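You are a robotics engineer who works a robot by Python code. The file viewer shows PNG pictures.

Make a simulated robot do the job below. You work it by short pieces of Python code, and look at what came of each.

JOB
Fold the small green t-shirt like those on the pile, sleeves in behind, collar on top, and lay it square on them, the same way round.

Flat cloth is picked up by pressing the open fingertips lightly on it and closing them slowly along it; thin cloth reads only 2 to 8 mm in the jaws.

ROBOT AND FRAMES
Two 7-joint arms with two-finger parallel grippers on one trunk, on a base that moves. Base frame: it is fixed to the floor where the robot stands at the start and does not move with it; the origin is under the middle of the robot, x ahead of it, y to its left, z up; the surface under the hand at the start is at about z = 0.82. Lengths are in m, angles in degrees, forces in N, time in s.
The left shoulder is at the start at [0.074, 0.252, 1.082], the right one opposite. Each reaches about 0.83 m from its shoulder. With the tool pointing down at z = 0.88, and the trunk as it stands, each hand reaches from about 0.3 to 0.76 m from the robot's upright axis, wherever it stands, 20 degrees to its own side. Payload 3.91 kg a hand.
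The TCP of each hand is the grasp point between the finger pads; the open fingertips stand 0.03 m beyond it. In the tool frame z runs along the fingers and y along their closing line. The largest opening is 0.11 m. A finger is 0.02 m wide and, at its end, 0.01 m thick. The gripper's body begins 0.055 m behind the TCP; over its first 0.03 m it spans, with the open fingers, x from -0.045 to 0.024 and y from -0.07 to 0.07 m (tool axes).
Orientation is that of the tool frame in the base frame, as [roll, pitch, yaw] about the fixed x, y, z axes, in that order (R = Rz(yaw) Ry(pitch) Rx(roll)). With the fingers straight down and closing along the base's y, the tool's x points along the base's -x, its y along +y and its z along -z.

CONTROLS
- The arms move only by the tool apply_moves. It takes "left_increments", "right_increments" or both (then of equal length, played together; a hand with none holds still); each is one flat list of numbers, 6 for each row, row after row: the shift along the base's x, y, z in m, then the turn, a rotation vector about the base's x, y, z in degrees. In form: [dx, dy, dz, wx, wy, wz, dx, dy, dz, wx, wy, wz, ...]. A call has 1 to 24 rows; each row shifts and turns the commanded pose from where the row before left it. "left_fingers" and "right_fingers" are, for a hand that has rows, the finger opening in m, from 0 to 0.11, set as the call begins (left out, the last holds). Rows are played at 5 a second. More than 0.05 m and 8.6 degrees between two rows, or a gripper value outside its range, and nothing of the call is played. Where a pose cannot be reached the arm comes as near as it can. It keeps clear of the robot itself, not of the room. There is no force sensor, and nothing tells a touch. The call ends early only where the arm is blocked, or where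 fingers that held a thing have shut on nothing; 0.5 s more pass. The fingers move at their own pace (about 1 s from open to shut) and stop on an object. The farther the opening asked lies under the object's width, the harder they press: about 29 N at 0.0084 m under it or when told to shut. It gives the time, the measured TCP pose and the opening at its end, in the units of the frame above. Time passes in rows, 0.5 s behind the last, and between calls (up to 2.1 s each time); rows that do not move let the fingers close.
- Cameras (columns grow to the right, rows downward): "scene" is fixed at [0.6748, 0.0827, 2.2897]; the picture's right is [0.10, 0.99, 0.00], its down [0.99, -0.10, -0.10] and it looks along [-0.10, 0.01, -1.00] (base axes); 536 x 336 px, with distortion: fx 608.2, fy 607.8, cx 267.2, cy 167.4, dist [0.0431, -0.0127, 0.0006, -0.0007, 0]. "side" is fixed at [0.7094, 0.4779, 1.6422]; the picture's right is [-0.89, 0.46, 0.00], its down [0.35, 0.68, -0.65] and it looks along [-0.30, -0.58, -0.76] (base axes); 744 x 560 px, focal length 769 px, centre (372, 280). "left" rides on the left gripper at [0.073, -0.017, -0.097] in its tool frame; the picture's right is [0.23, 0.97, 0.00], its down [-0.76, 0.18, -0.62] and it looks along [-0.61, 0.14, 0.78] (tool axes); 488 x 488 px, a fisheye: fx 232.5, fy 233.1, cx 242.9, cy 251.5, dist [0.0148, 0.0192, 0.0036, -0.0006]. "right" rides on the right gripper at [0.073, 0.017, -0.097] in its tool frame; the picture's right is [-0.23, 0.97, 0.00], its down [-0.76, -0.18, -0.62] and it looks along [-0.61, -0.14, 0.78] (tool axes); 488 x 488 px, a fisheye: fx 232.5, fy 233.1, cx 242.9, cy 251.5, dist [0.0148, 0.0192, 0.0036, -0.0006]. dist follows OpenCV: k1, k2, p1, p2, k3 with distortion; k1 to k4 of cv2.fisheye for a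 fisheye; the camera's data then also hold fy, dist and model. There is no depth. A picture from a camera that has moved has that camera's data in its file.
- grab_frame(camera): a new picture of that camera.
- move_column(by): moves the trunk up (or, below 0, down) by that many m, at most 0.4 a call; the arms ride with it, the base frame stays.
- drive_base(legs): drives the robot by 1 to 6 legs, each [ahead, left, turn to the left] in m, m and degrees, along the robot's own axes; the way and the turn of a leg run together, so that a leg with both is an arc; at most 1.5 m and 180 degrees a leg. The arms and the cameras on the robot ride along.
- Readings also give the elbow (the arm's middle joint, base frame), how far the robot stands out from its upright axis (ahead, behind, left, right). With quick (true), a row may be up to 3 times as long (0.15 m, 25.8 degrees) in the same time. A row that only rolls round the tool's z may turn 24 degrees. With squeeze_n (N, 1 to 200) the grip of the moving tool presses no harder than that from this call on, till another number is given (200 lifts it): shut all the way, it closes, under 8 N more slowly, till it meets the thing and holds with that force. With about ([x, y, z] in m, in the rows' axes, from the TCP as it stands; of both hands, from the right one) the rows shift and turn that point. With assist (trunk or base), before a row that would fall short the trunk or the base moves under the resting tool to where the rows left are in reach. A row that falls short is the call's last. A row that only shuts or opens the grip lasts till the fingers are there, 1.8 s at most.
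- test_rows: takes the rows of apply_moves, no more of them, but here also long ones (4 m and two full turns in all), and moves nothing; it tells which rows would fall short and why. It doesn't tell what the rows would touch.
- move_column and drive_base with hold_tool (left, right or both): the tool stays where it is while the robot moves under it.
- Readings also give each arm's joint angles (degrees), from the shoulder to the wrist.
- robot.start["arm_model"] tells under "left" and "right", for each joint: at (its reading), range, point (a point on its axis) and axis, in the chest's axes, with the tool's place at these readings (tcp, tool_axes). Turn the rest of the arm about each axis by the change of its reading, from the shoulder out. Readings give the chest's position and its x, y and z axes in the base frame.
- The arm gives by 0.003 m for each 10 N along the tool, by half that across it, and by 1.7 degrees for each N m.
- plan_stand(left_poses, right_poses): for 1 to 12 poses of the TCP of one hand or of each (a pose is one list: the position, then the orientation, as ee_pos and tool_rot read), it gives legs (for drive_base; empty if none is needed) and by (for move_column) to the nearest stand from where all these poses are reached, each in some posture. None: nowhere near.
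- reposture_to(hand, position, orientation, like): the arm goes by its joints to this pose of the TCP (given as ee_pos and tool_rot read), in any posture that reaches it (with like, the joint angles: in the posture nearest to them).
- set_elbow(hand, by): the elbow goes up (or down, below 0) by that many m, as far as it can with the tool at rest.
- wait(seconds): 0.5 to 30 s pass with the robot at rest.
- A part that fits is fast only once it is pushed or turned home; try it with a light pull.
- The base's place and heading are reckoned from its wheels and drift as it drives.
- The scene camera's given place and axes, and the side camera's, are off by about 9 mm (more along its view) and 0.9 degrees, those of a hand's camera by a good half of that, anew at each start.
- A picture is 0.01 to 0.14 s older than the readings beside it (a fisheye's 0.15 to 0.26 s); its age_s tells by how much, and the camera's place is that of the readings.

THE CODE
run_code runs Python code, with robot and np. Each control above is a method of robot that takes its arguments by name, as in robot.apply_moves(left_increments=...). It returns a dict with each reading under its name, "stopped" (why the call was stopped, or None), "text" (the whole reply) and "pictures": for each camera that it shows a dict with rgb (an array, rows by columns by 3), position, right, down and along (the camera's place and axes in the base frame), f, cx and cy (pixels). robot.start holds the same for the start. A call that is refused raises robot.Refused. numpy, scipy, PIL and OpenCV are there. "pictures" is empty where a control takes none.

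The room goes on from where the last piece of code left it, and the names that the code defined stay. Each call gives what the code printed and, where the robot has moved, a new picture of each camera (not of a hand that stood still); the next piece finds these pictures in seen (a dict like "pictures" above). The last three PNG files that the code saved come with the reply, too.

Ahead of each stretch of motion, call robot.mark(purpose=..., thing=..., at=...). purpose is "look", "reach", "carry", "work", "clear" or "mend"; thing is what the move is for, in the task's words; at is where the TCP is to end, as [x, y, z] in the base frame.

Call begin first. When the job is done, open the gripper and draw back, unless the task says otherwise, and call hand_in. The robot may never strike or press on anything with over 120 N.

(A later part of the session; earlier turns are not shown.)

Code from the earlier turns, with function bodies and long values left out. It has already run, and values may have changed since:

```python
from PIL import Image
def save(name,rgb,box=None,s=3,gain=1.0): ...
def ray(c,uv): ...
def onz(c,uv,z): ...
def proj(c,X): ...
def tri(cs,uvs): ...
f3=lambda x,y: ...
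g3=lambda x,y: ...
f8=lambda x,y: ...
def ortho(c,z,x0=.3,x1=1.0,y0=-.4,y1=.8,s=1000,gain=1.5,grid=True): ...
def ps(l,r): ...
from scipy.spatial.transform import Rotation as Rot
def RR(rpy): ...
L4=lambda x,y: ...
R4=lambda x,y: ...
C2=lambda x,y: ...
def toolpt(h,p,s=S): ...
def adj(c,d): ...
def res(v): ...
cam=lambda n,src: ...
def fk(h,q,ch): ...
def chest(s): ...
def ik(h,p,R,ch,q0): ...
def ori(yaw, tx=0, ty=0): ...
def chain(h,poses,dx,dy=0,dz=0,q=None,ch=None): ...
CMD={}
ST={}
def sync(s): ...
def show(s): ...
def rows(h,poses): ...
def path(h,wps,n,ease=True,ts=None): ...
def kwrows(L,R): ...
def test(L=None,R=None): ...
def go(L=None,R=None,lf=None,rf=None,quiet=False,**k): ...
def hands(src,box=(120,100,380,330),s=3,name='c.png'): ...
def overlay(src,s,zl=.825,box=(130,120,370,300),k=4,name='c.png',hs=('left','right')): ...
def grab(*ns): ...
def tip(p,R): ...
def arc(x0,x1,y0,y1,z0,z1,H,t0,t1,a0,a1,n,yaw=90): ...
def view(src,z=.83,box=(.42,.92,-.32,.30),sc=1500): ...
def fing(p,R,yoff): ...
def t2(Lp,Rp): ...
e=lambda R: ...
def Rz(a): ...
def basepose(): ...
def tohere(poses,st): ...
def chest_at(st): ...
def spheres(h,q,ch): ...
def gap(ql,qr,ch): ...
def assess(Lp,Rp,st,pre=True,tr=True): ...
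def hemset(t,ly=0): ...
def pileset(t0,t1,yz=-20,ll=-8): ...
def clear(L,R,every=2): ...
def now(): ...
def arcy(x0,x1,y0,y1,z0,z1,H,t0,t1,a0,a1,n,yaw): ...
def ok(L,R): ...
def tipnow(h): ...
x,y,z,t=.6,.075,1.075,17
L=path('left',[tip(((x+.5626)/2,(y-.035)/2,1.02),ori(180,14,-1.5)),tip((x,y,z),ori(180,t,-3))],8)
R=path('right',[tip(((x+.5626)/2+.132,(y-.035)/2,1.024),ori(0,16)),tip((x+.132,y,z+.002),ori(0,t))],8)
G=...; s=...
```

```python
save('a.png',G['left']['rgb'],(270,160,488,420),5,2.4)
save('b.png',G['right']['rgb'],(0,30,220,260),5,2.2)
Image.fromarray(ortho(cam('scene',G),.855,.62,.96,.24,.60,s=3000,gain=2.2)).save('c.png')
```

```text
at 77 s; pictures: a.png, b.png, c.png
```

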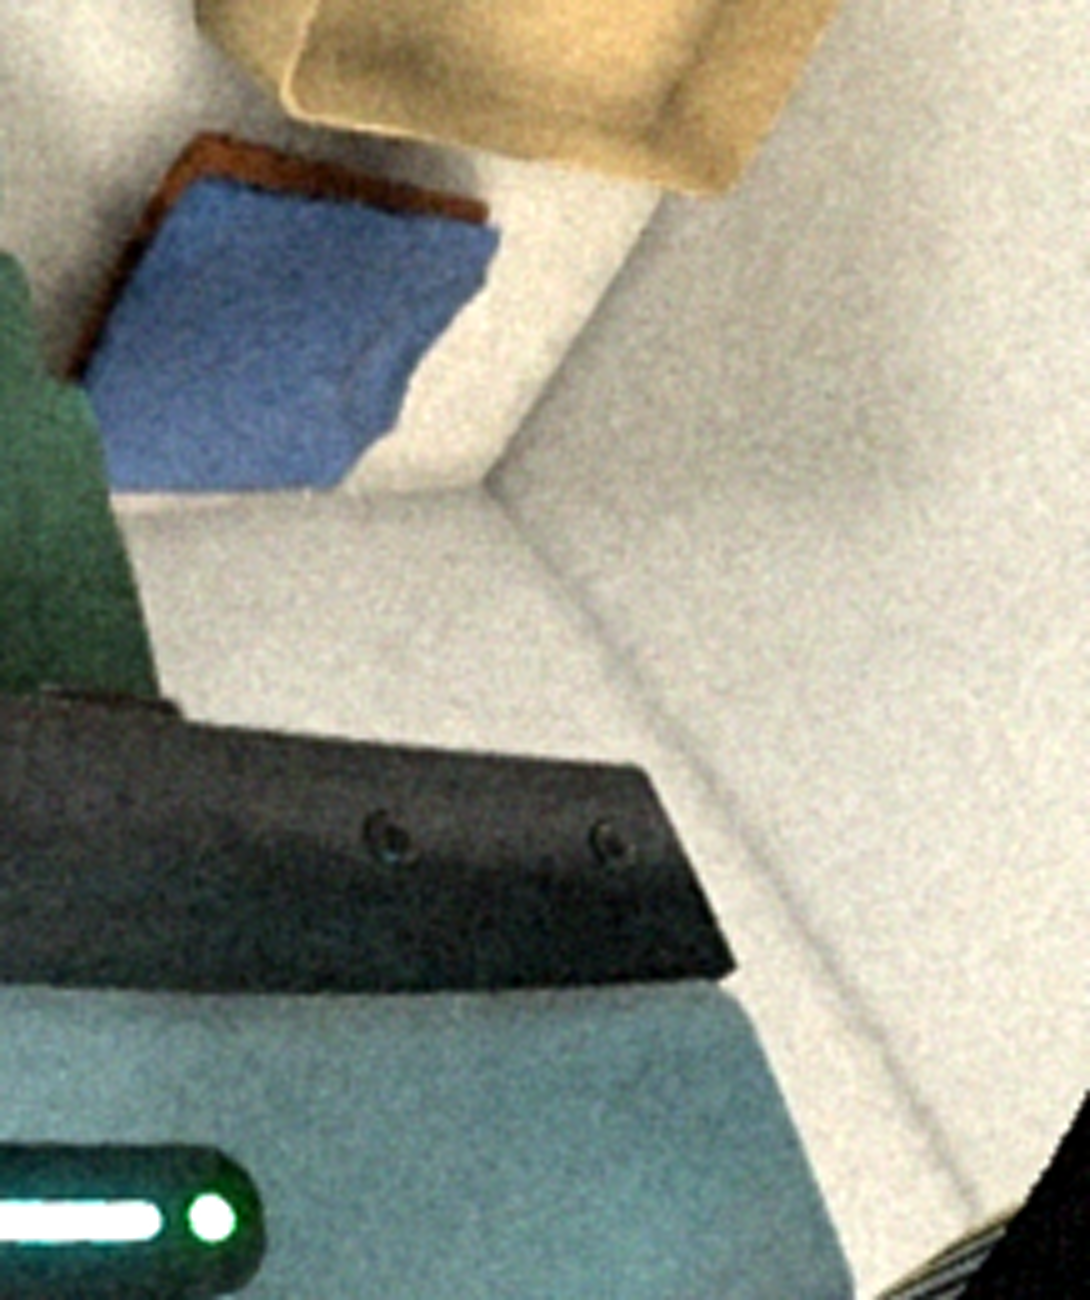

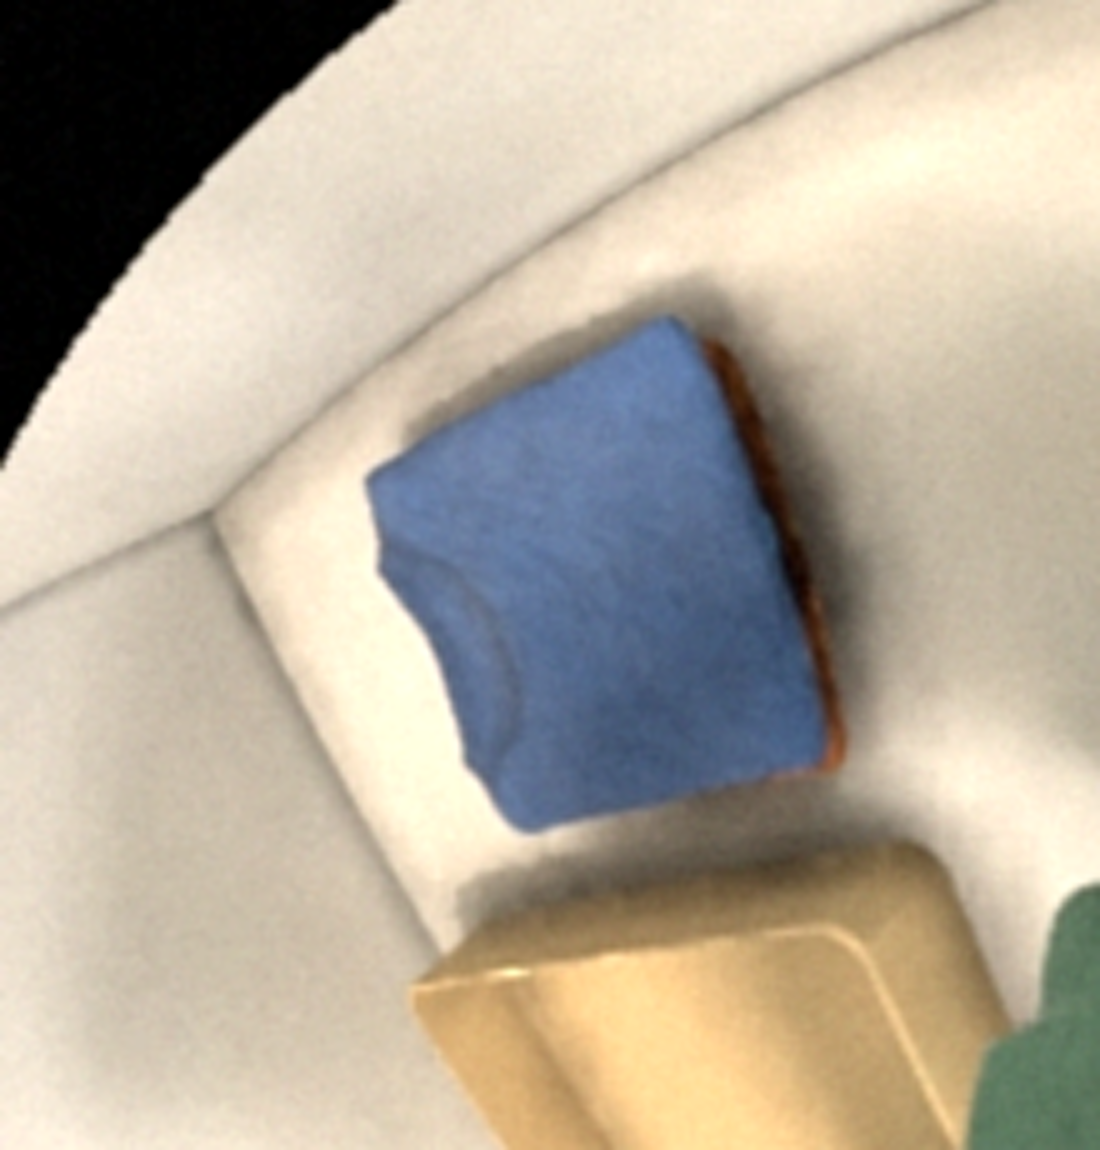

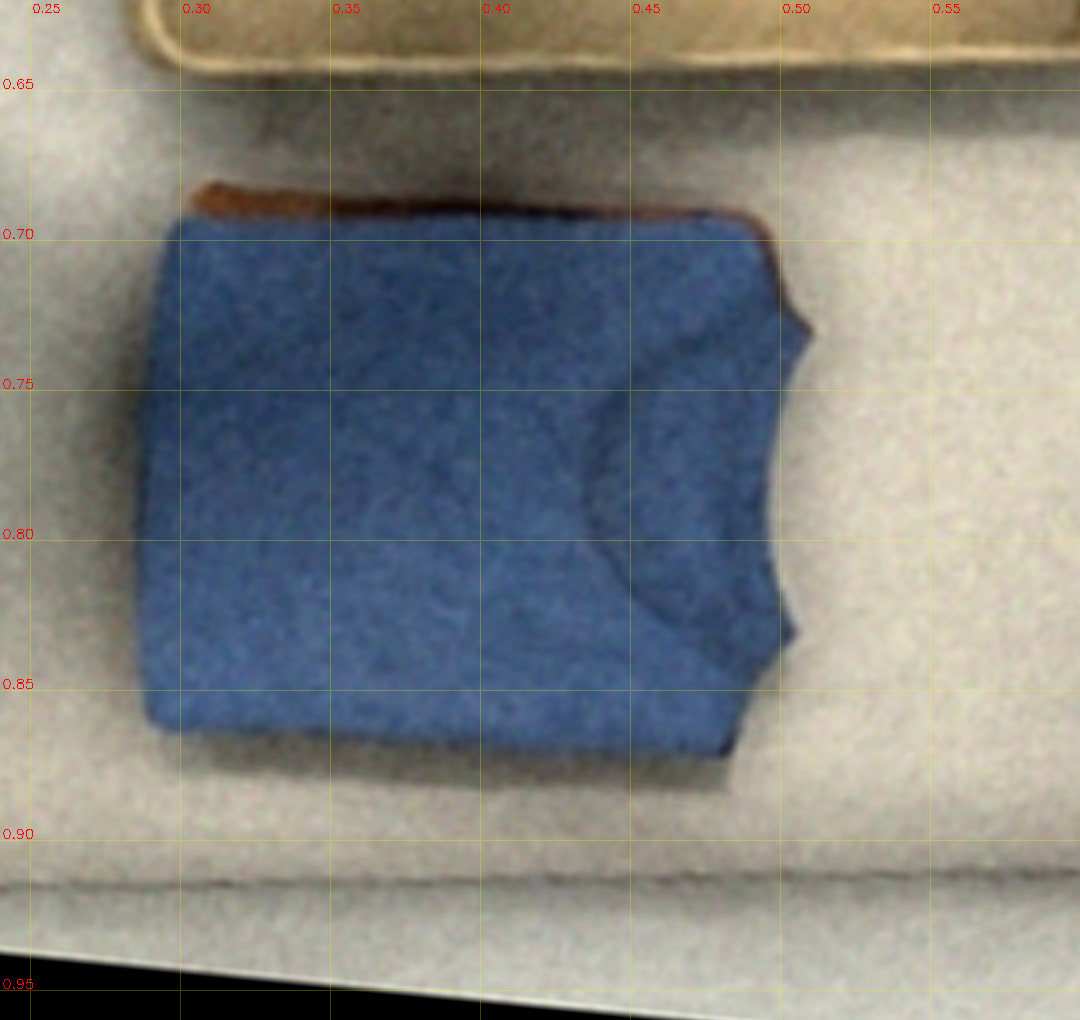

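```python
A5=lambda x,y:((x+.5)/5-.5+270,(y+.5)/5-.5+160)
B5=lambda x,y:((x+.5)/5-.5,(y+.5)/5-.5+30)
cl,cr,cs=cam('left',G),cam('right',G),cam('scene',G)
print('table corner',tri([cl,cr],[A5(487,482),B5(213,514)]))
print(onz(cl,A5(487,482),.822),onz(cr,B5(213,514),.822),onz(cs,f3(1603,912),.822))
dl=ray(cl,[A5(560,575),A5(700,770),A5(830,965),A5(975,1205)]);dr=ray(cr,[B5(150,538),B5(70,575),B5(2,610)])
al=np.degrees(np.arctan2(dl[:,1],dl[:,0]));ar=np.degrees(np.arctan2(dr[:,1],dr[:,0]));print(al,ar,cl['position'],cr['position'])
u=lambda a:np.array([np.cos(np.radians(a)),np.sin(np.radians(a))])
t=np.linalg.solve(np.c_[u(al.mean()),-u(ar.mean())],cr['position'][:2]-cl['position'][:2]);print('wall corner',cl['position'][:2]+t[0]*u(al.mean()))
sc=lambda x,y:proj(cs,[.62+y/3000,.24+x/3000,.855])[0]
print('far shoulder',tri([cl,cr,cs],[A5(338,487),B5(366,483),sc(728,755)]))
print('near shoulder',tri([cl,cr,cs],[A5(500,230),B5(525,832),sc(755,222)]))
print('far fold',tri([cr,cs],[B5(672,316),sc(152,726)]))
print('near fold',tri([cl,cr,cs],[A5(195,180),B5(820,765),sc(178,222)]))
print('collar far',tri([cl,cr,cs],[A5(397,428),B5(378,570),sc(797,633)]))
print('rim',tri([cl,cr],[A5(287,112),B5(850,935)]),tri([cl,cr],[A5(725,195),B5(412,990)]))
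```

```text
table corner (array([0.9078, 0.683 , 0.8213]), [array([0.2, 0.2]), array([ 0.3, -0.1])])
[[0.9062 0.6797 0.822 ]] [[0.9079 0.6836 0.822 ]] [[0.9124 0.6751 0.822 ]]
[59.738  59.63   59.6335 59.6326] [80.5572 80.5221 80.5507] [0.5205 0.0184 1.1912] [0.8001 0.0231 1.1864]
wall corner [0.9102 0.6842]
far shoulder (array([0.8667, 0.4817, 0.8589]), [array([0.6, 0.5]), array([ 0.1, -2.2]), array([-0.2, -2. ])])
near shoulder (array([0.692 , 0.4884, 0.8591]), [array([ 1. , -0.3]), array([-0.6, -1.5]), array([-1. , -0.7])])
far fold (array([0.8584, 0.2893, 0.8653]), [array([-0.4, -1.2]), array([-0.1, -1. ])])
near fold (array([0.6913, 0.2977, 0.8605]), [array([1.9, 1.2]), array([ 1.4, -1.8]), array([-0.5, -1.1])])
collar far (array([0.8286, 0.5066, 0.8539]), [array([0.4, 0.7]), array([ 0.7, -1.1]), array([ 0.1, -1.1])])
rim (array([0.6381, 0.285 , 0.9012]), [array([0.1, 0.1]), array([ 0.2, -0.1])]) (array([0.6327, 0.6009, 0.8945]), [array([0.3, 0.2]), array([ 0.3, -0.2])])
at 77 s; pictures: none, as the robot has not moved
```

```python
cd=cam('side',G);S3=lambda x,y:((x+.5)/3-.5,(y+.5)/3-.5+220)
print('far shoulder',tri([cd,cr],[S3(437,852),(286.8,124.8)]))
print('near shoulder',tri([cd,cl],[S3(927,625),(203,116)]))
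print('far hem',tri([cl,cr],[(154.8,216.8),(333,149)]))
print('near hem',tri([cl,cr],[(170,124.8),(326.4,242)]))
print('tips',tipnow('left'),tipnow('right'))
def lean(yaw,t,phi):
    # tilt t about base x, then lean phi toward the robot about the closing line
    R=ori(yaw,t); ax=Rot.from_rotvec(np.radians([t,0,0])).apply([0,1,0])
    return Rot.from_rotvec(-np.radians(phi)*ax).as_matrix()@R
print(lean(0,50,22)[:,2])
def walls(ql,qr,ch):
    A=spheres('left',ql,ch);B=spheres('right',qr,ch)
    bz=min([a[2]-r for a,r in A+B if a[0]-r<.645 and a[1]+r>.28] or [9])
    return max(b[0]+r for b,r in B),max(a[1]+r for a,r in A),bz
def assess2(Lp,Rp,st,tr=True,q=None):
    ch=chest_at(st); s=ST['s'];ql=np.array(s['left_joint angles']);qr=np.array(s['right_joint angles']);o=[]
    for (pl,Rl),(pr,Rr) in zip(Lp,Rp):
        ql,el=ik('left',np.array(pl),Rl,ch,ql);qr,er=ik('right',np.array(pr),Rr,ch,qr)
        g,w=gap(ql,qr,ch);o.append('e%.0f/%.0f q2 %.0f/%.0f q4 %.0f/%.0f q6 %.0f/%.0f gap %.3f'%(el,er,ql[1],qr[1],ql[3],qr[3],ql[5],qr[5],g)+' maxx %.3f maxy %.3f overbasket %.3f'%walls(ql,qr,ch))
    print(st);print('   '+'\n   '.join(o))
    if tr: print('   ->',robot.test_rows(**kwrows(tohere(Lp,st),tohere(Rp,st)))['text'][:500])
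def pile(t0,t1,ph=22):
    W=[(.55,1.09,t0),(.55,1.045,t0),(.45,1.03,t0),(.36,.95,(t0+t1)/2),(.305,.878,t1)]
    return [tip((.718,y,z),lean(180,t,ph+3)) for y,z,t in W],[tip((.8495,y,z),lean(0,t,ph)) for y,z,t in W]
for st,t0,t1 in [((.2,.17,15),55,40),((.2,.15,20),55,40),((.19,.17,20),55,35),((.2,.14,12),60,45)]:
    assess2(*pile(t0,t1),st)
```

```text
far shoulder (array([0.753 , 0.0668, 0.8806]), [array([ 2.1, -1.9]), array([-1. , -1.9])])
near shoulder (array([0.5714, 0.0676, 0.8879]), [array([-1.4, -0.1]), array([ 0.7, -1. ])])
far hem (array([0.7194, 0.0124, 0.9022]), [array([-0.6,  0. ]), array([-0.7,  0. ])])
near hem (array([0.5835, 0.0261, 0.9087]), [array([-0.4, -0. ]), array([-0.3, -0. ])])
tips [0.6   0.075 1.075] [0.732 0.075 1.077]
[ 0.3746  0.7103 -0.596 ]
(0.2, 0.17, 15)
   e0/0 q2 24/-12 q4 105/37 q6 -99/45 gap 0.034 maxx 0.894 maxy 0.659 overbasket 1.076
   e0/0 q2 24/-10 q4 107/43 q6 -98/41 gap 0.034 maxx 0.894 maxy 0.661 overbasket 1.031
   e0/0 q2 11/12 q4 103/73 q6 -107/42 gap 0.034 maxx 0.894 maxy 0.597 overbasket 1.016
   e0/0 q2 -0/25 q4 96/87 q6 -106/43 gap 0.034 maxx 0.894 maxy 0.540 overbasket 0.950
   e0/0 q2 -7/31 q4 91/92 q6 -101/43 gap 0.034 maxx 0.894 maxy 0.507 overbasket 0.949
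   -> every row is in reach
(0.2, 0.15, 20)
   e0/0 q2 20/-6 q4 100/43 q6 -94/46 gap 0.034 maxx 0.894 maxy 0.637 overbasket 1.076
   e0/0 q2 19/-5 q4 102/47 q6 -93/42 gap 0.034 maxx 0.894 maxy 0.640 overbasket 1.031
   e0/0 q2 8/17 q4 99/77 q6 -104/43 gap 0.034 maxx 0.894 maxy 0.585 overbasket 1.016
   e0/0 q2 -3/30 q4 93/91 q6 -104/45 gap 0.034 maxx 0.894 maxy 0.531 overbasket 0.950
   e0/0 q2 -9/36 q4 88/95 q6 -99/45 gap 0.034 maxx 0.894 maxy 0.500 overbasket 0.949
   -> every row is in reach
(0.19, 0.17, 20)
   e0/0 q2 17/-2 q4 97/47 q6 -96/46 gap 0.034 maxx 0.894 maxy 0.644 overbasket 1.076
   e0/0 q2 16/-1 q4 99/51 q6 -95/43 gap 0.034 maxx 0.894 maxy 0.647 overbasket 1.031
   e0/0 q2 4/19 q4 95/78 q6 -104/44 gap 0.034 maxx 0.894 maxy 0.585 overbasket 1.016
   e0/0 q2 -5/32 q4 89/91 q6 -103/47 gap 0.034 maxx 0.894 maxy 0.539 overbasket 0.955
   e0/0 q2 -10/36 q4 85/94 q6 -97/50 gap 0.034 maxx 0.894 maxy 0.516 overbasket 0.926
   -> every row is in reach
(0.2, 0.14, 12)
   e0/12 q2 30/-21 q4 109/27 q6 -101/34 gap 0.028 maxx 0.886 maxy 0.648 overbasket 1.067
   e0/7 q2 30/-21 q4 112/28 q6 -100/31 gap 0.027 maxx 0.889 maxy 0.650 overbasket 1.022
   e0/0 q2 16/3 q4 108/64 q6 -108/26 gap 0.034 maxx 0.894 maxy 0.581 overbasket 1.007
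   e0/0 q2 5/16 q4 102/80 q6 -108/26 gap 0.034 maxx 0.894 maxy 0.523 overbasket 0.941
   e0/0 q2 -1/21 q4 96/85 q6 -103/27 gap 0.034 maxx 0.894 maxy 0.490 overbasket 0.946
   -> right hand would fall short: row 1, 2 (row 1: the arm would meet the robot's body; short by 0.064 m and 13.0 degrees; another posture of the arm reaches the last pose; with assist the robot looks for a place from which the rows are in reach)
at 80 s; pictures: scene, side
```

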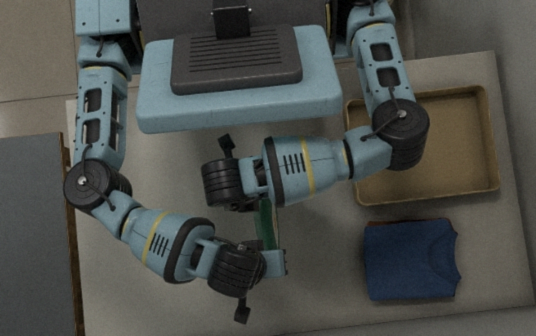

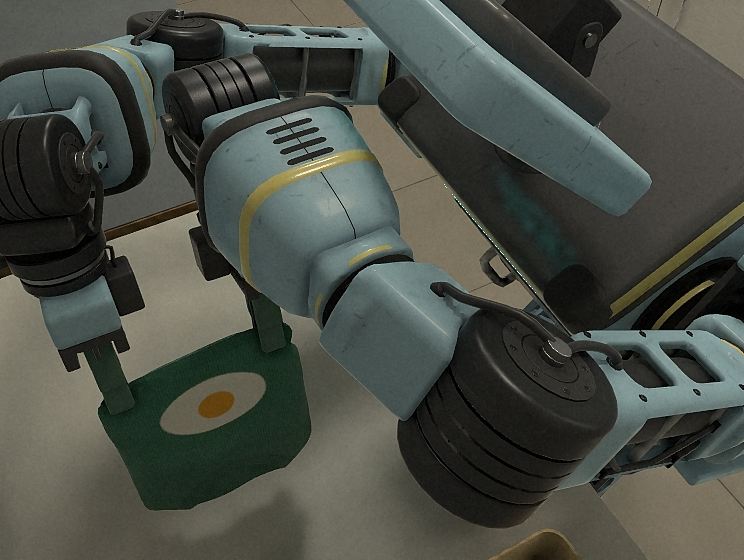

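```python
def pile(t0,t1,ph=22):
    W=[(.565,1.09,t0),(.565,1.03,t0),(.47,1.015,t0),(.36,.95,(t0+t1)/2),(.305,.878,t1)]
    return [tip((.718,y,z),lean(180,t,ph+3)) for y,z,t in W],[tip((.8495,y,z),lean(0,t,ph)) for y,z,t in W]
midL=[tip((.665,.37,1.125),lean(180,36,20))];midR=[tip((.7965,.37,1.127),lean(0,36,17))]
for st in [(.175,.16,22),(.175,.14,25),(.18,.16,25)]:
    a,b=pile(55,45); assess2(midL+a,midR+b,st)
st=(.175,.16,22)
print(tohere(midL,st)[0][0],tohere(midR,st)[0][0])
print('hem now');G2=grab('left','right');hands(G2,(60,60,440,360),2.5)
```

```text
(0.175, 0.16, 22)
   e0/0 q2 0/23 q4 84/78 q6 -104/76 gap 0.034 maxx 0.853 maxy 0.549 overbasket 1.115
   e0/0 q2 15/-8 q4 91/34 q6 -92/47 gap 0.032 maxx 0.894 maxy 0.636 overbasket 1.076
   e0/0 q2 15/-5 q4 94/41 q6 -91/42 gap 0.034 maxx 0.894 maxy 0.641 overbasket 1.016
   e0/0 q2 6/17 q4 91/72 q6 -104/44 gap 0.034 maxx 0.894 maxy 0.598 overbasket 1.001
   e0/0 q2 -9/34 q4 82/90 q6 -107/44 gap 0.034 maxx 0.894 maxy 0.522 overbasket 0.946
   e0/0 q2 -16/41 q4 75/94 q6 -104/42 gap 0.034 maxx 0.894 maxy 0.482 overbasket 0.946
   -> left hand would fall short: row 6 (row 6: the arm would meet the robot's body; short by 0.022 m and 1.0 degrees; the last pose is in reach with the trunk moved by 0.05 m; with assist the robot looks for a place from which the rows are in reach)
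(0.175, 0.14, 25)
   e0/0 q2 -0/24 q4 82/79 q6 -102/77 gap 0.034 maxx 0.853 maxy 0.537 overbasket 1.114
   e0/0 q2 13/-6 q4 88/34 q6 -89/47 gap 0.034 maxx 0.894 maxy 0.618 overbasket 1.076
   e0/0 q2 13/-3 q4 91/41 q6 -88/42 gap 0.034 maxx 0.894 maxy 0.624 overbasket 1.016
   e0/0 q2 3/18 q4 89/72 q6 -98/44 gap 0.034 maxx 0.894 maxy 0.577 overbasket 1.001
   e0/0 q2 -9/36 q4 81/91 q6 -105/45 gap 0.034 maxx 0.894 maxy 0.513 overbasket 0.946
   e0/0 q2 -16/43 q4 74/96 q6 -103/42 gap 0.034 maxx 0.894 maxy 0.476 overbasket 0.946
   -> left hand would fall short: row 6 (row 6: the arm would meet the robot's body; short by 0.021 m and 1.0 degrees; the last pose is in reach with the trunk moved by 0.05 m; with assist the robot looks for a place from which the rows are in reach)
(0.18, 0.16, 25)
   e0/0 q2 -3/27 q4 82/83 q6 -103/78 gap 0.034 maxx 0.853 maxy 0.543 overbasket 1.115
   e0/0 q2 12/0 q4 89/46 q6 -92/48 gap 0.034 maxx 0.894 maxy 0.633 overbasket 1.076
   e0/0 q2 12/3 q4 92/51 q6 -91/43 gap 0.034 maxx 0.894 maxy 0.638 overbasket 1.016
   e0/0 q2 2/22 q4 89/77 q6 -102/45 gap 0.034 maxx 0.894 maxy 0.591 overbasket 1.001
   e0/0 q2 -12/39 q4 80/95 q6 -107/45 gap 0.034 maxx 0.894 maxy 0.519 overbasket 0.946
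   e0/0 q2 -18/46 q4 73/99 q6 -107/43 gap 0.034 maxx 0.894 maxy 0.484 overbasket 0.946
   -> left hand would fall short: row 5, 6 (row 5: the arm would meet the robot's body; short by 0.01 m and 0.0 degrees; no clear posture reaches the last pose from here; it does with the base -0.071 m ahead and -0.071 to the left; it does with the tool turned by [-10.0, 10.0, -4.0] degrees about the base axes; with assist the robot looks for a place from which the rows are in reach)
[0.6924 0.0519 1.1478] [0.8157 0.0023 1.1502]
hem now
at 80 s; pictures: scene, side, c.png
```

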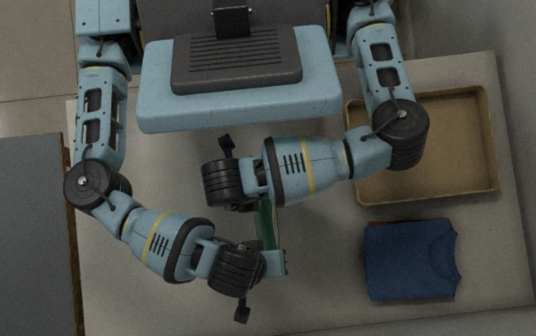

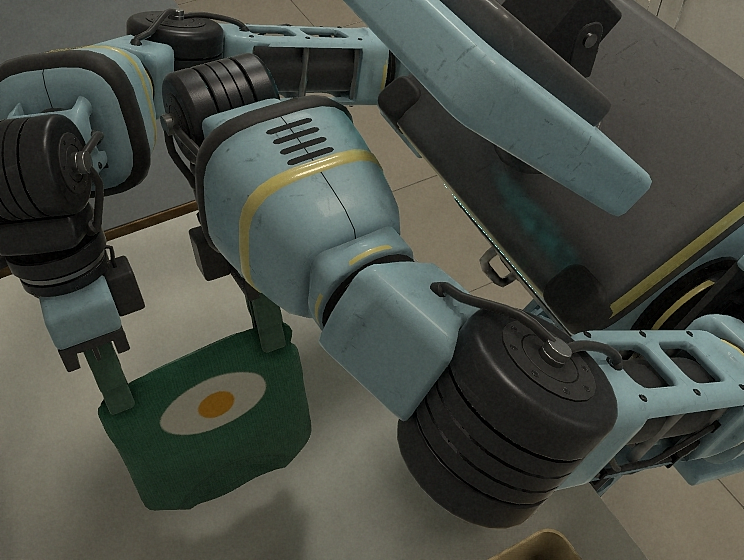

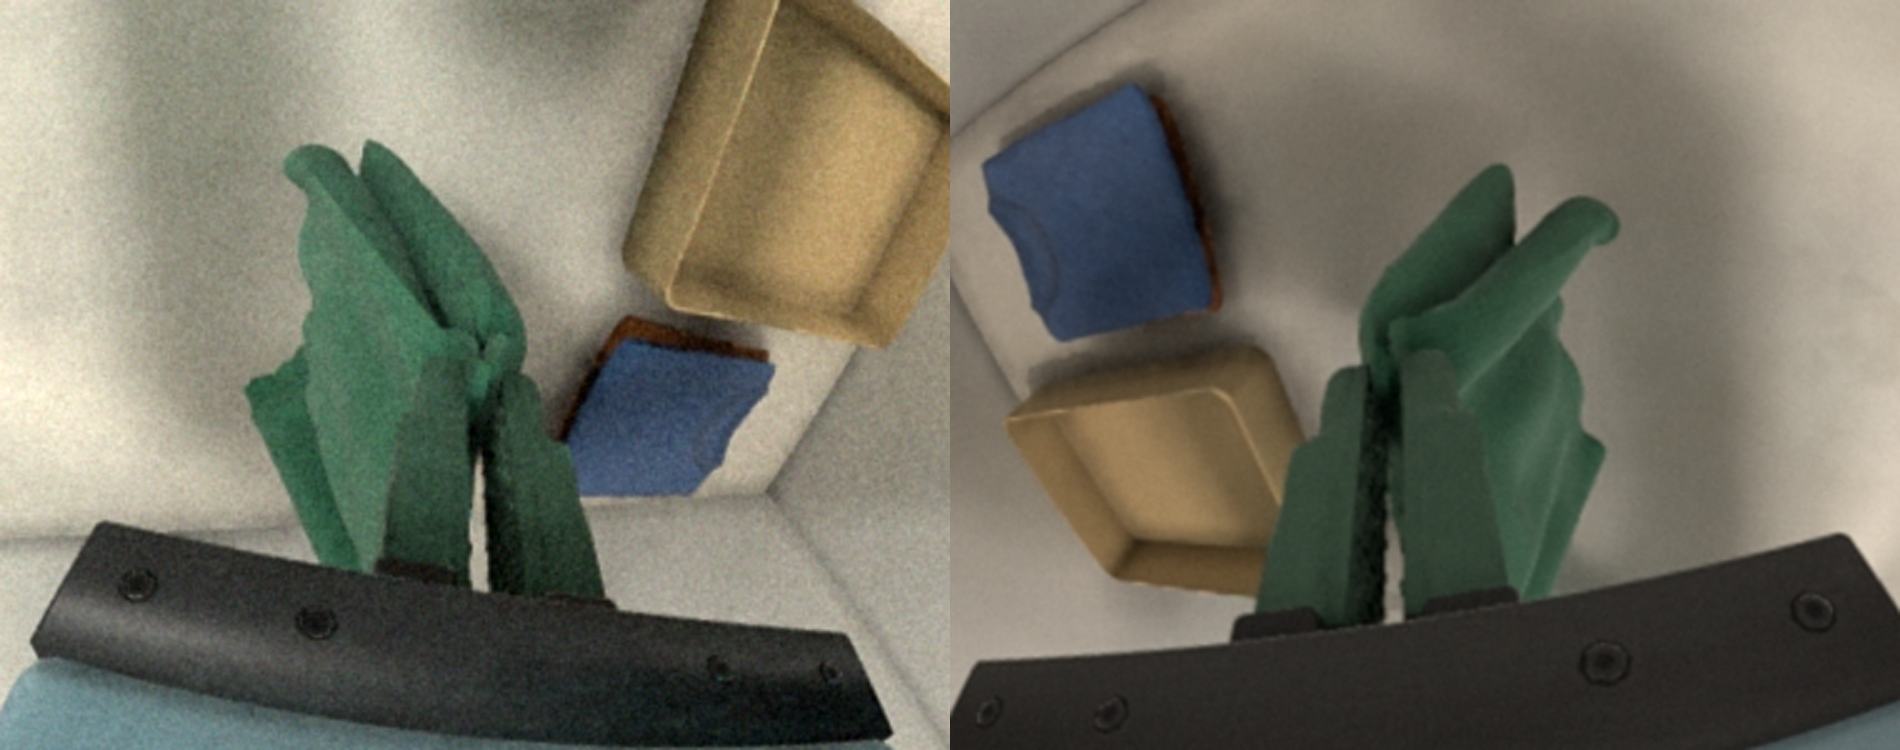

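```python
for st,t0,t1 in [((.18,.14,22),57,38),((.18,.145,20),57,40)]:
    a,b=pile(t0,t1,23); assess2(midL+a,midR+b,st)
st=(.18,.14,22)
L=path('left',tohere(midL,st),8);R=path('right',tohere(midR,st),8)
ok(L,R);clear(L,R,2)
ch=chest(ST['s']);ql=ik('left',*L[-1],ch,np.array(ST['s']['left_joint angles']))[0];qr=ik('right',*R[-1],ch,np.array(ST['s']['right_joint angles']))[0];print(walls(ql,qr,ch),L[-1][0],R[-1][0])
```

```text
(0.18, 0.14, 22)
   e0/0 q2 4/20 q4 87/76 q6 -104/76 gap 0.034 maxx 0.853 maxy 0.548 overbasket 1.115
   e0/0 q2 18/-12 q4 94/29 q6 -91/43 gap 0.030 maxx 0.891 maxy 0.631 overbasket 1.072
   e0/0 q2 18/-8 q4 97/37 q6 -90/39 gap 0.034 maxx 0.891 maxy 0.635 overbasket 1.012
   e0/0 q2 8/14 q4 95/70 q6 -103/41 gap 0.034 maxx 0.891 maxy 0.591 overbasket 0.997
   e0/0 q2 -4/30 q4 88/88 q6 -105/46 gap 0.034 maxx 0.891 maxy 0.531 overbasket 0.950
   e0/0 q2 -9/35 q4 84/92 q6 -100/49 gap 0.034 maxx 0.891 maxy 0.505 overbasket 0.950
   -> every row is in reach
(0.18, 0.145, 20)
   e0/0 q2 5/17 q4 89/74 q6 -105/75 gap 0.034 maxx 0.853 maxy 0.554 overbasket 1.115
   e0/0 q2 21/-17 q4 96/22 q6 -93/43 gap 0.022 maxx 0.891 maxy 0.640 overbasket 1.072
   e0/0 q2 20/-12 q4 99/32 q6 -92/38 gap 0.031 maxx 0.891 maxy 0.644 overbasket 1.012
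   e0/0 q2 10/11 q4 97/68 q6 -103/41 gap 0.034 maxx 0.891 maxy 0.594 overbasket 0.997
   e0/0 q2 -3/28 q4 89/86 q6 -104/45 gap 0.034 maxx 0.891 maxy 0.527 overbasket 0.948
   e0/0 q2 -9/34 q4 84/91 q6 -99/47 gap 0.034 maxx 0.891 maxy 0.499 overbasket 0.949
   -> right hand would fall short: row 2, 3 (row 2: the arm would meet the robot's body; short by 0.011 m and 1.0 degrees; another posture of the arm reaches the last pose; with assist the robot looks for a place from which the rows are in reach)
every row is in reach
0: e0/0 gap 0.031 y 0.36 | 2: e0/0 gap 0.030 y 0.36 | 4: e0/0 gap 0.031 y 0.35 | 6: e0/0 gap 0.033 y 0.35 | 7: e0/0 gap 0.034 y 0.35
(np.float64(0.8509898076617781), np.float64(0.35109045674014205), np.float64(1.1151967623551635)) [0.6951 0.0724 1.1478] [0.8185 0.0227 1.1502]
at 80 s; pictures: scene, side
```

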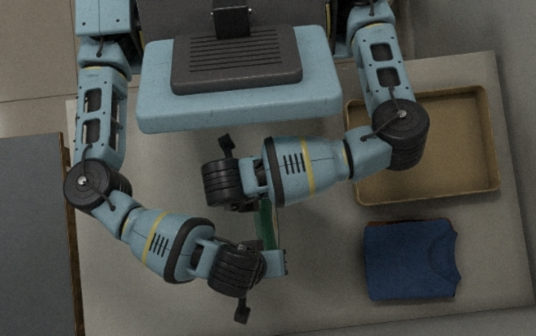

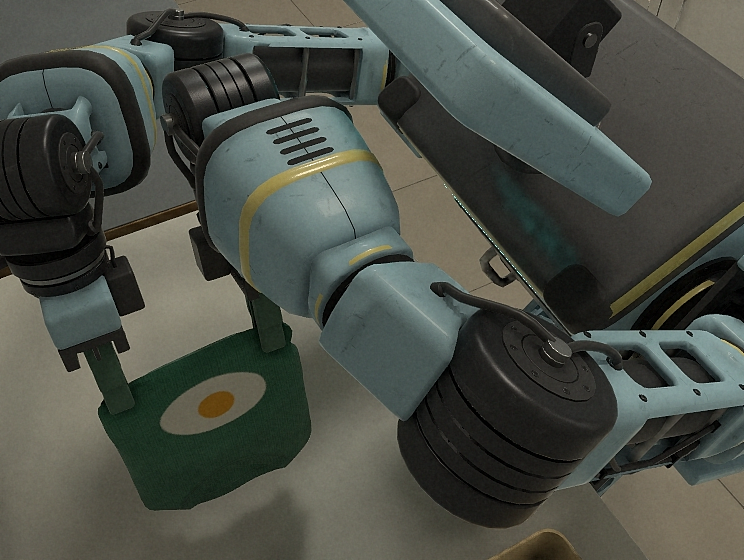

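```python
robot.mark(purpose='carry',thing='folded green t-shirt, to the pile',at=[0.706,0.287,0.90])
s=go(L,R);now()
if not s['stopped'] and np.linalg.norm(np.array(s['left_ee_pos'])-CMD['left'][0])<.004:
    s=robot.drive_base(legs=[[0.016,0.0915,22.2]]); sync(s); show(s); now(); print(tipnow('left'),tipnow('right'),s['stands out'])
G=grab(); hands(G,(40,40,440,360),2.3)
```

```text
t 82.1 stopped None base [0.175, 0.0506, 0.2] chest [0.2322, 0.0489, 1.0935]
  left [0.6957, 0.0727, 1.1482] [142.1, 15.8, 146.1] w 0.007 meas-cmd mm [0.6 0.3 0.4] q [ 157.    4.  -96.   87.   89. -107.   46.]
  right [0.8188, 0.0229, 1.1499] [-142.7, -13.7, -31.9] w 0.0061 meas-cmd mm [ 0.3  0.2 -0.3] q [136.  20. -76.  75. -92.  74.  86.]
gap, max y (np.float64(0.033947949448855444), np.float64(0.35229646962742867)) elbows [0.5199, 0.2978, 1.2771] [0.5599, -0.2861, 1.1768]
t 84.0 stopped None base [0.1767, 0.1389, 21.7] chest [0.2266, 0.1623, 1.0934]
  left [0.6477, 0.3569, 1.1478] [142.2, 15.7, 167.9] w 0.007 meas-cmd mm [0. 0. 0.] q [ 157.    4.  -96.   87.   89. -107.   46.]
  right [0.7799, 0.3566, 1.1493] [-142.5, -13.7, -10.4] w 0.0058 meas-cmd mm [0. 0. 0.] q [136.  20. -76.  76. -93.  74.  87.]
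gap, max y (np.float64(0.033088636099463886), np.float64(0.5553659671351476)) elbows [0.402, 0.5001, 1.2769] [0.6561, -0.028, 1.1762]
[0.6578 0.3735 1.125 ] [0.7887 0.3735 1.1262] [0.67, 0.31, 0.32, 0.41]
at 84 s; pictures: scene, right, left, side, c.png
```

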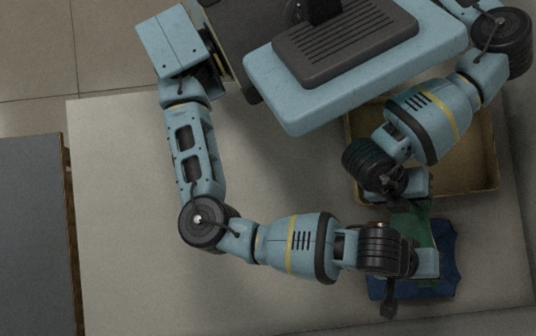

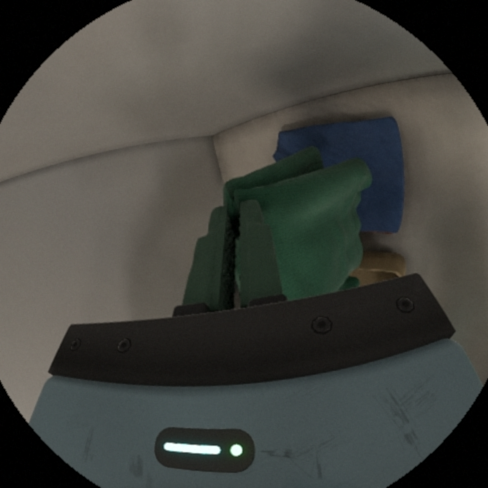

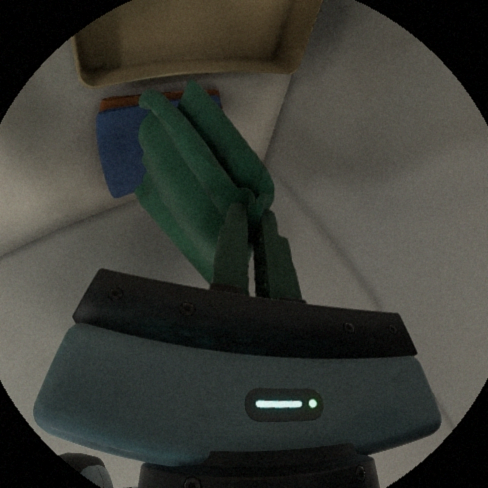

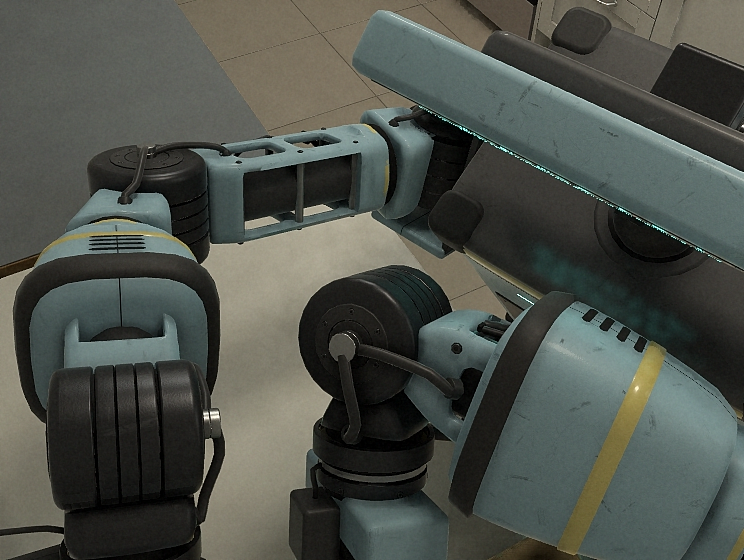

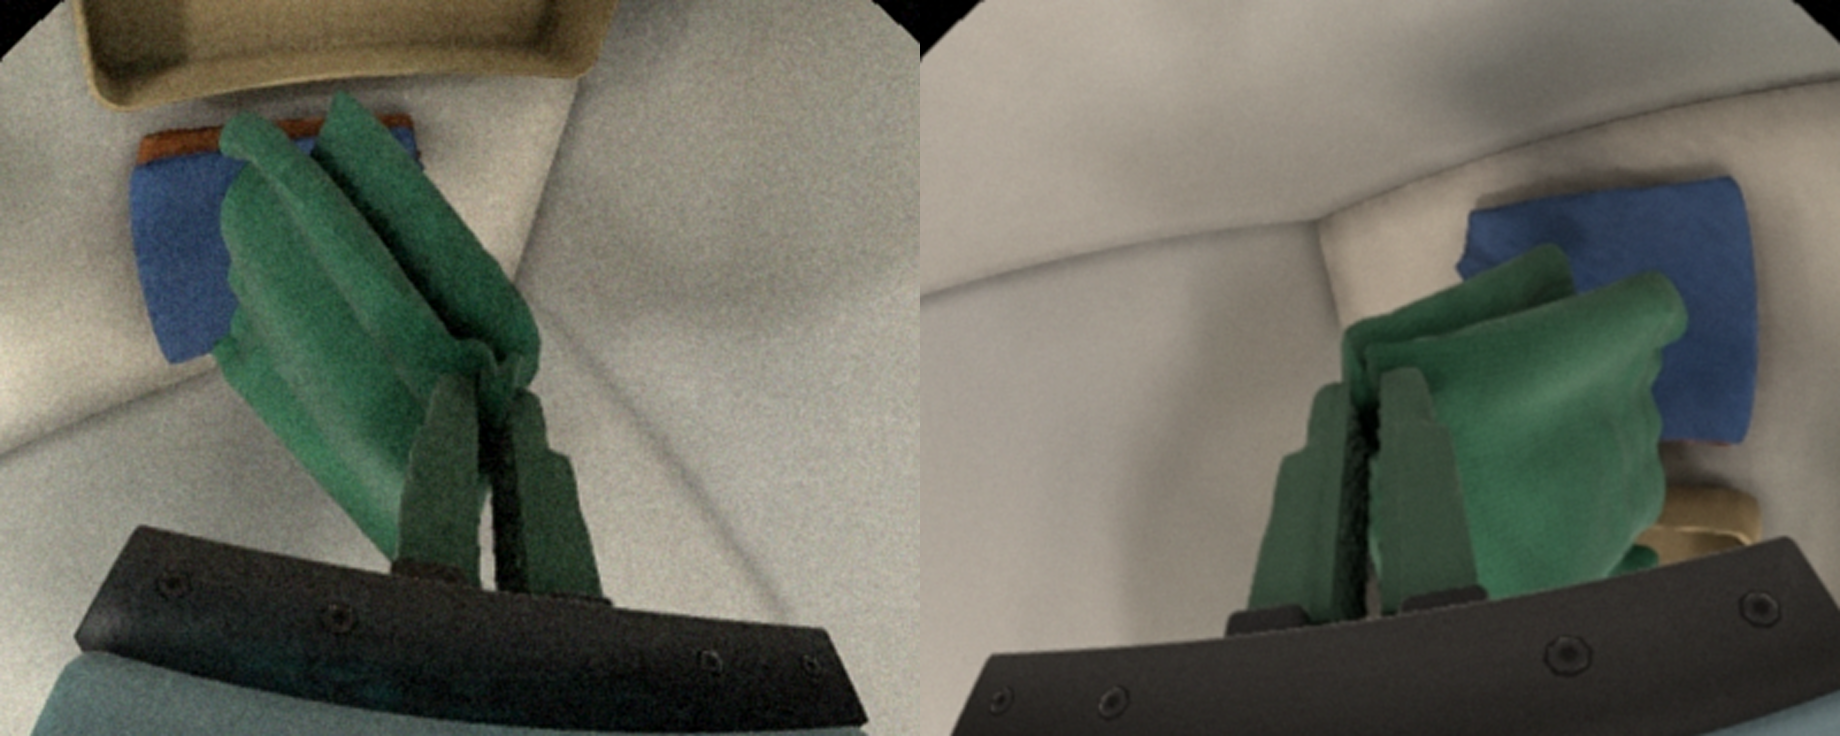

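```python
cl,cr,cs=cam('left',G),cam('right',G),cam('scene',G)
print('right: far shoulder, far fold, near fold',onz(cr,[(279.1,131.7),(393.5,117.4),(397.4,231.7)],.860),onz(cr,(213,135.7),.822))
print('left: near fold, far fold, near shoulder',onz(cl,[(97.8,112.6),(114.8,197.8),(219,95.7)],.860))
print('near fold',tri([cl,cr],[(97.8,112.6),(397.4,231.7)]),'far fold',tri([cl,cr],[(114.8,197.8),(393.5,117.4)]))
print('near hem',tri([cl,cr],[(139,101),(357,281)]),'far hem',tri([cl,cr],[(133,191),(368,170)]))
print('shoulders',onz(cl,(187.8,80),.937),onz(cr,(316,145.7),.934))
print('left wall',onz(cl,[(290,78),(263,160)],.822),'back wall',onz(cr,[(250,122),(330,93),(430,76)],.822))
save('a.png',G['scene']['rgb'],(320,130,536,336),5,2)
```

```text
right: far shoulder, far fold, near fold [[0.8657 0.4843 0.86  ]
 [0.8551 0.2962 0.86  ]
 [0.6873 0.3039 0.86  ]] [[0.9076 0.6801 0.822 ]]
left: near fold, far fold, near shoulder [[0.691  0.3051 0.86  ]
 [0.8611 0.2992 0.86  ]
 [0.6945 0.4956 0.86  ]]
near fold (array([0.689 , 0.3044, 0.8645]), [array([-0.5,  0.1]), array([-0.5, -0. ])]) far fold (array([0.8545, 0.2976, 0.8668]), [array([-0.9,  0.2]), array([-1.2,  0.1])])
near hem (array([0.6481, 0.3484, 0.9518]), [array([ 1.3, -0. ]), array([1. , 0.1])]) far hem (array([0.7902, 0.3296, 0.9337]), [array([ 1.1, -0.2]), array([1.3, 0. ])])
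shoulders [[0.6361 0.4063 0.937 ]] [[0.8274 0.3933 0.934 ]]
left wall [[0.6694 0.6783 0.822 ]
 [0.9021 0.682  0.822 ]] back wall [[0.9068 0.5671 0.822 ]
 [0.9162 0.3926 0.822 ]
 [0.914  0.232  0.822 ]]
at 84 s; pictures: a.png
```

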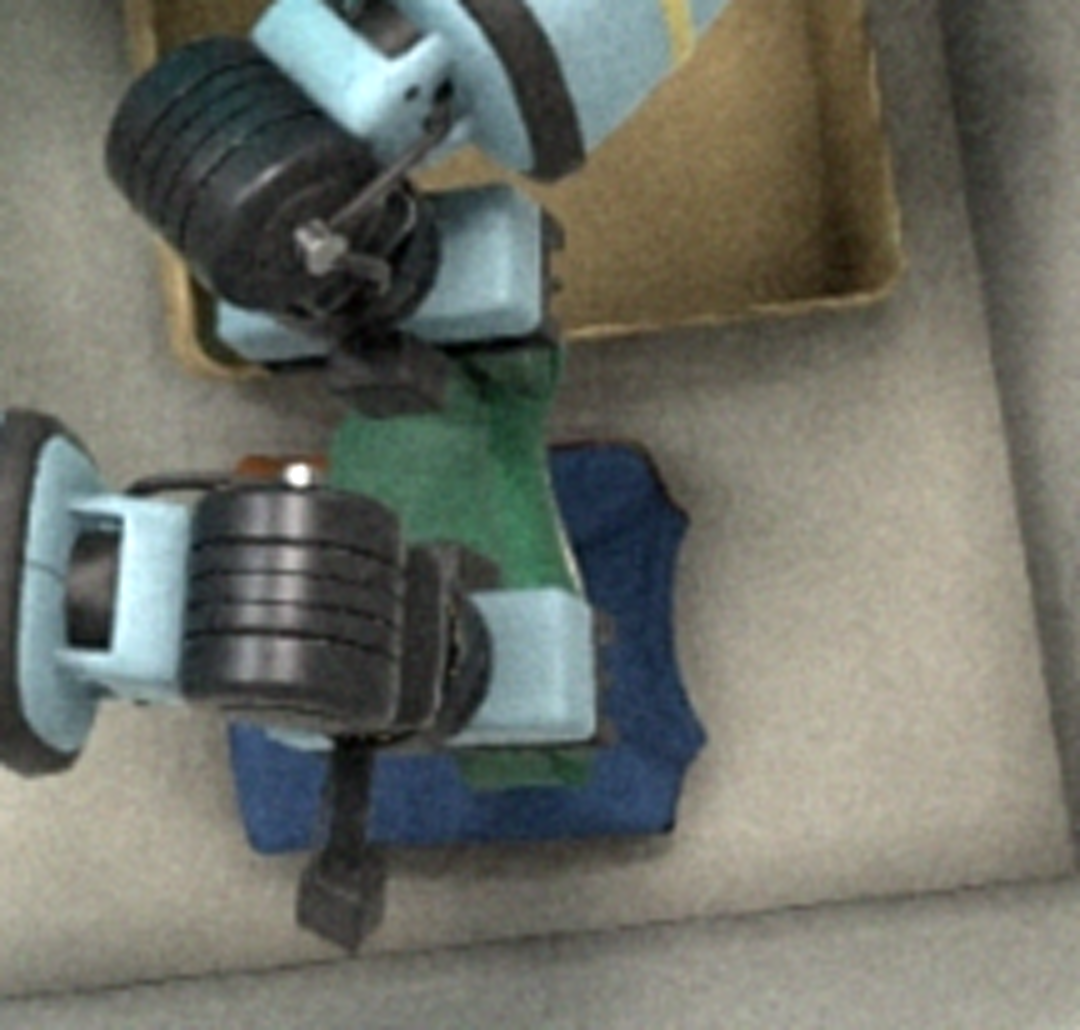

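```python
XL,XR=.709,.840
def pose2(y,z,t,ph=21,dx=0,dyr=0): return tip((XL+dx,y,z),lean(180,t,ph+3)),tip((XR+dx,y+dyr,z+.001),lean(0,t,ph))
W=[pose2(.48,1.115,49,20,-.008),pose2(.548,1.085,56,21,.003),pose2(.552,1.037,56,21,.003)]
L=path('left',[w[0] for w in W],14);R=path('right',[w[1] for w in W],14)
def wallcheck(L,R,every=2):
    s=ST['s'];ch=chest(s);ql=np.array(s['left_joint angles']);qr=np.array(s['right_joint angles']);o=[]
    for i in sorted(set(list(range(0,len(L),every))+[len(L)-1])):
        ql,el=ik('left',np.array(L[i][0]),L[i][1],ch,ql);qr,er=ik('right',np.array(R[i][0]),R[i][1],ch,qr)
        o.append((gap(ql,qr,ch)[0],)+walls(ql,qr,ch)+(max(el,er),))
    o=np.array(o);print('min gap %.3f maxx %.3f maxy %.3f over basket %.3f err %.1f'%(o[:,0].min(),o[:,1].max(),o[:,2].max(),o[:,3].min(),o[:,4].max()))
    return o[:,0].min()>.012 and o[:,1].max()<.9 and o[:,2].max()<.652 and o[:,3].min()>.915
if ok(L,R) and wallcheck(L,R):
    s=go(L,R);now()
    G=grab(); hands(G,(40,20,440,340),2.3);save('a.png',G['scene']['rgb'],(320,130,536,336),5,2)
```

```text
every row is in reach
min gap 0.033 maxx 0.890 maxy 0.631 over basket 1.022 err 0.0
t 89.5 stopped None base [0.1767, 0.139, 21.7] chest [0.2266, 0.162, 1.0931]
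  left [0.7004, 0.5295, 1.0524] [121.8, 13.1, 160.0] w 0.0069 meas-cmd mm [0.6 0.2 0.1] q [ 149.   17. -116.   94.   62.  -95.   38.]
  right [0.8323, 0.5281, 1.0534] [-122.2, -11.7, -17.7] w 0.0058 meas-cmd mm [ 0.1 -0.7 -0.3] q [ 123.   -6.  -76.   40. -102.   42.   79.]
gap, max y (np.float64(0.03379188314252033), np.float64(0.6318049284936421)) elbows [0.3938, 0.577, 1.2259] [0.618, 0.1139, 1.1019]
at 90 s; pictures: scene, right, left, side, c.png, a.png
```

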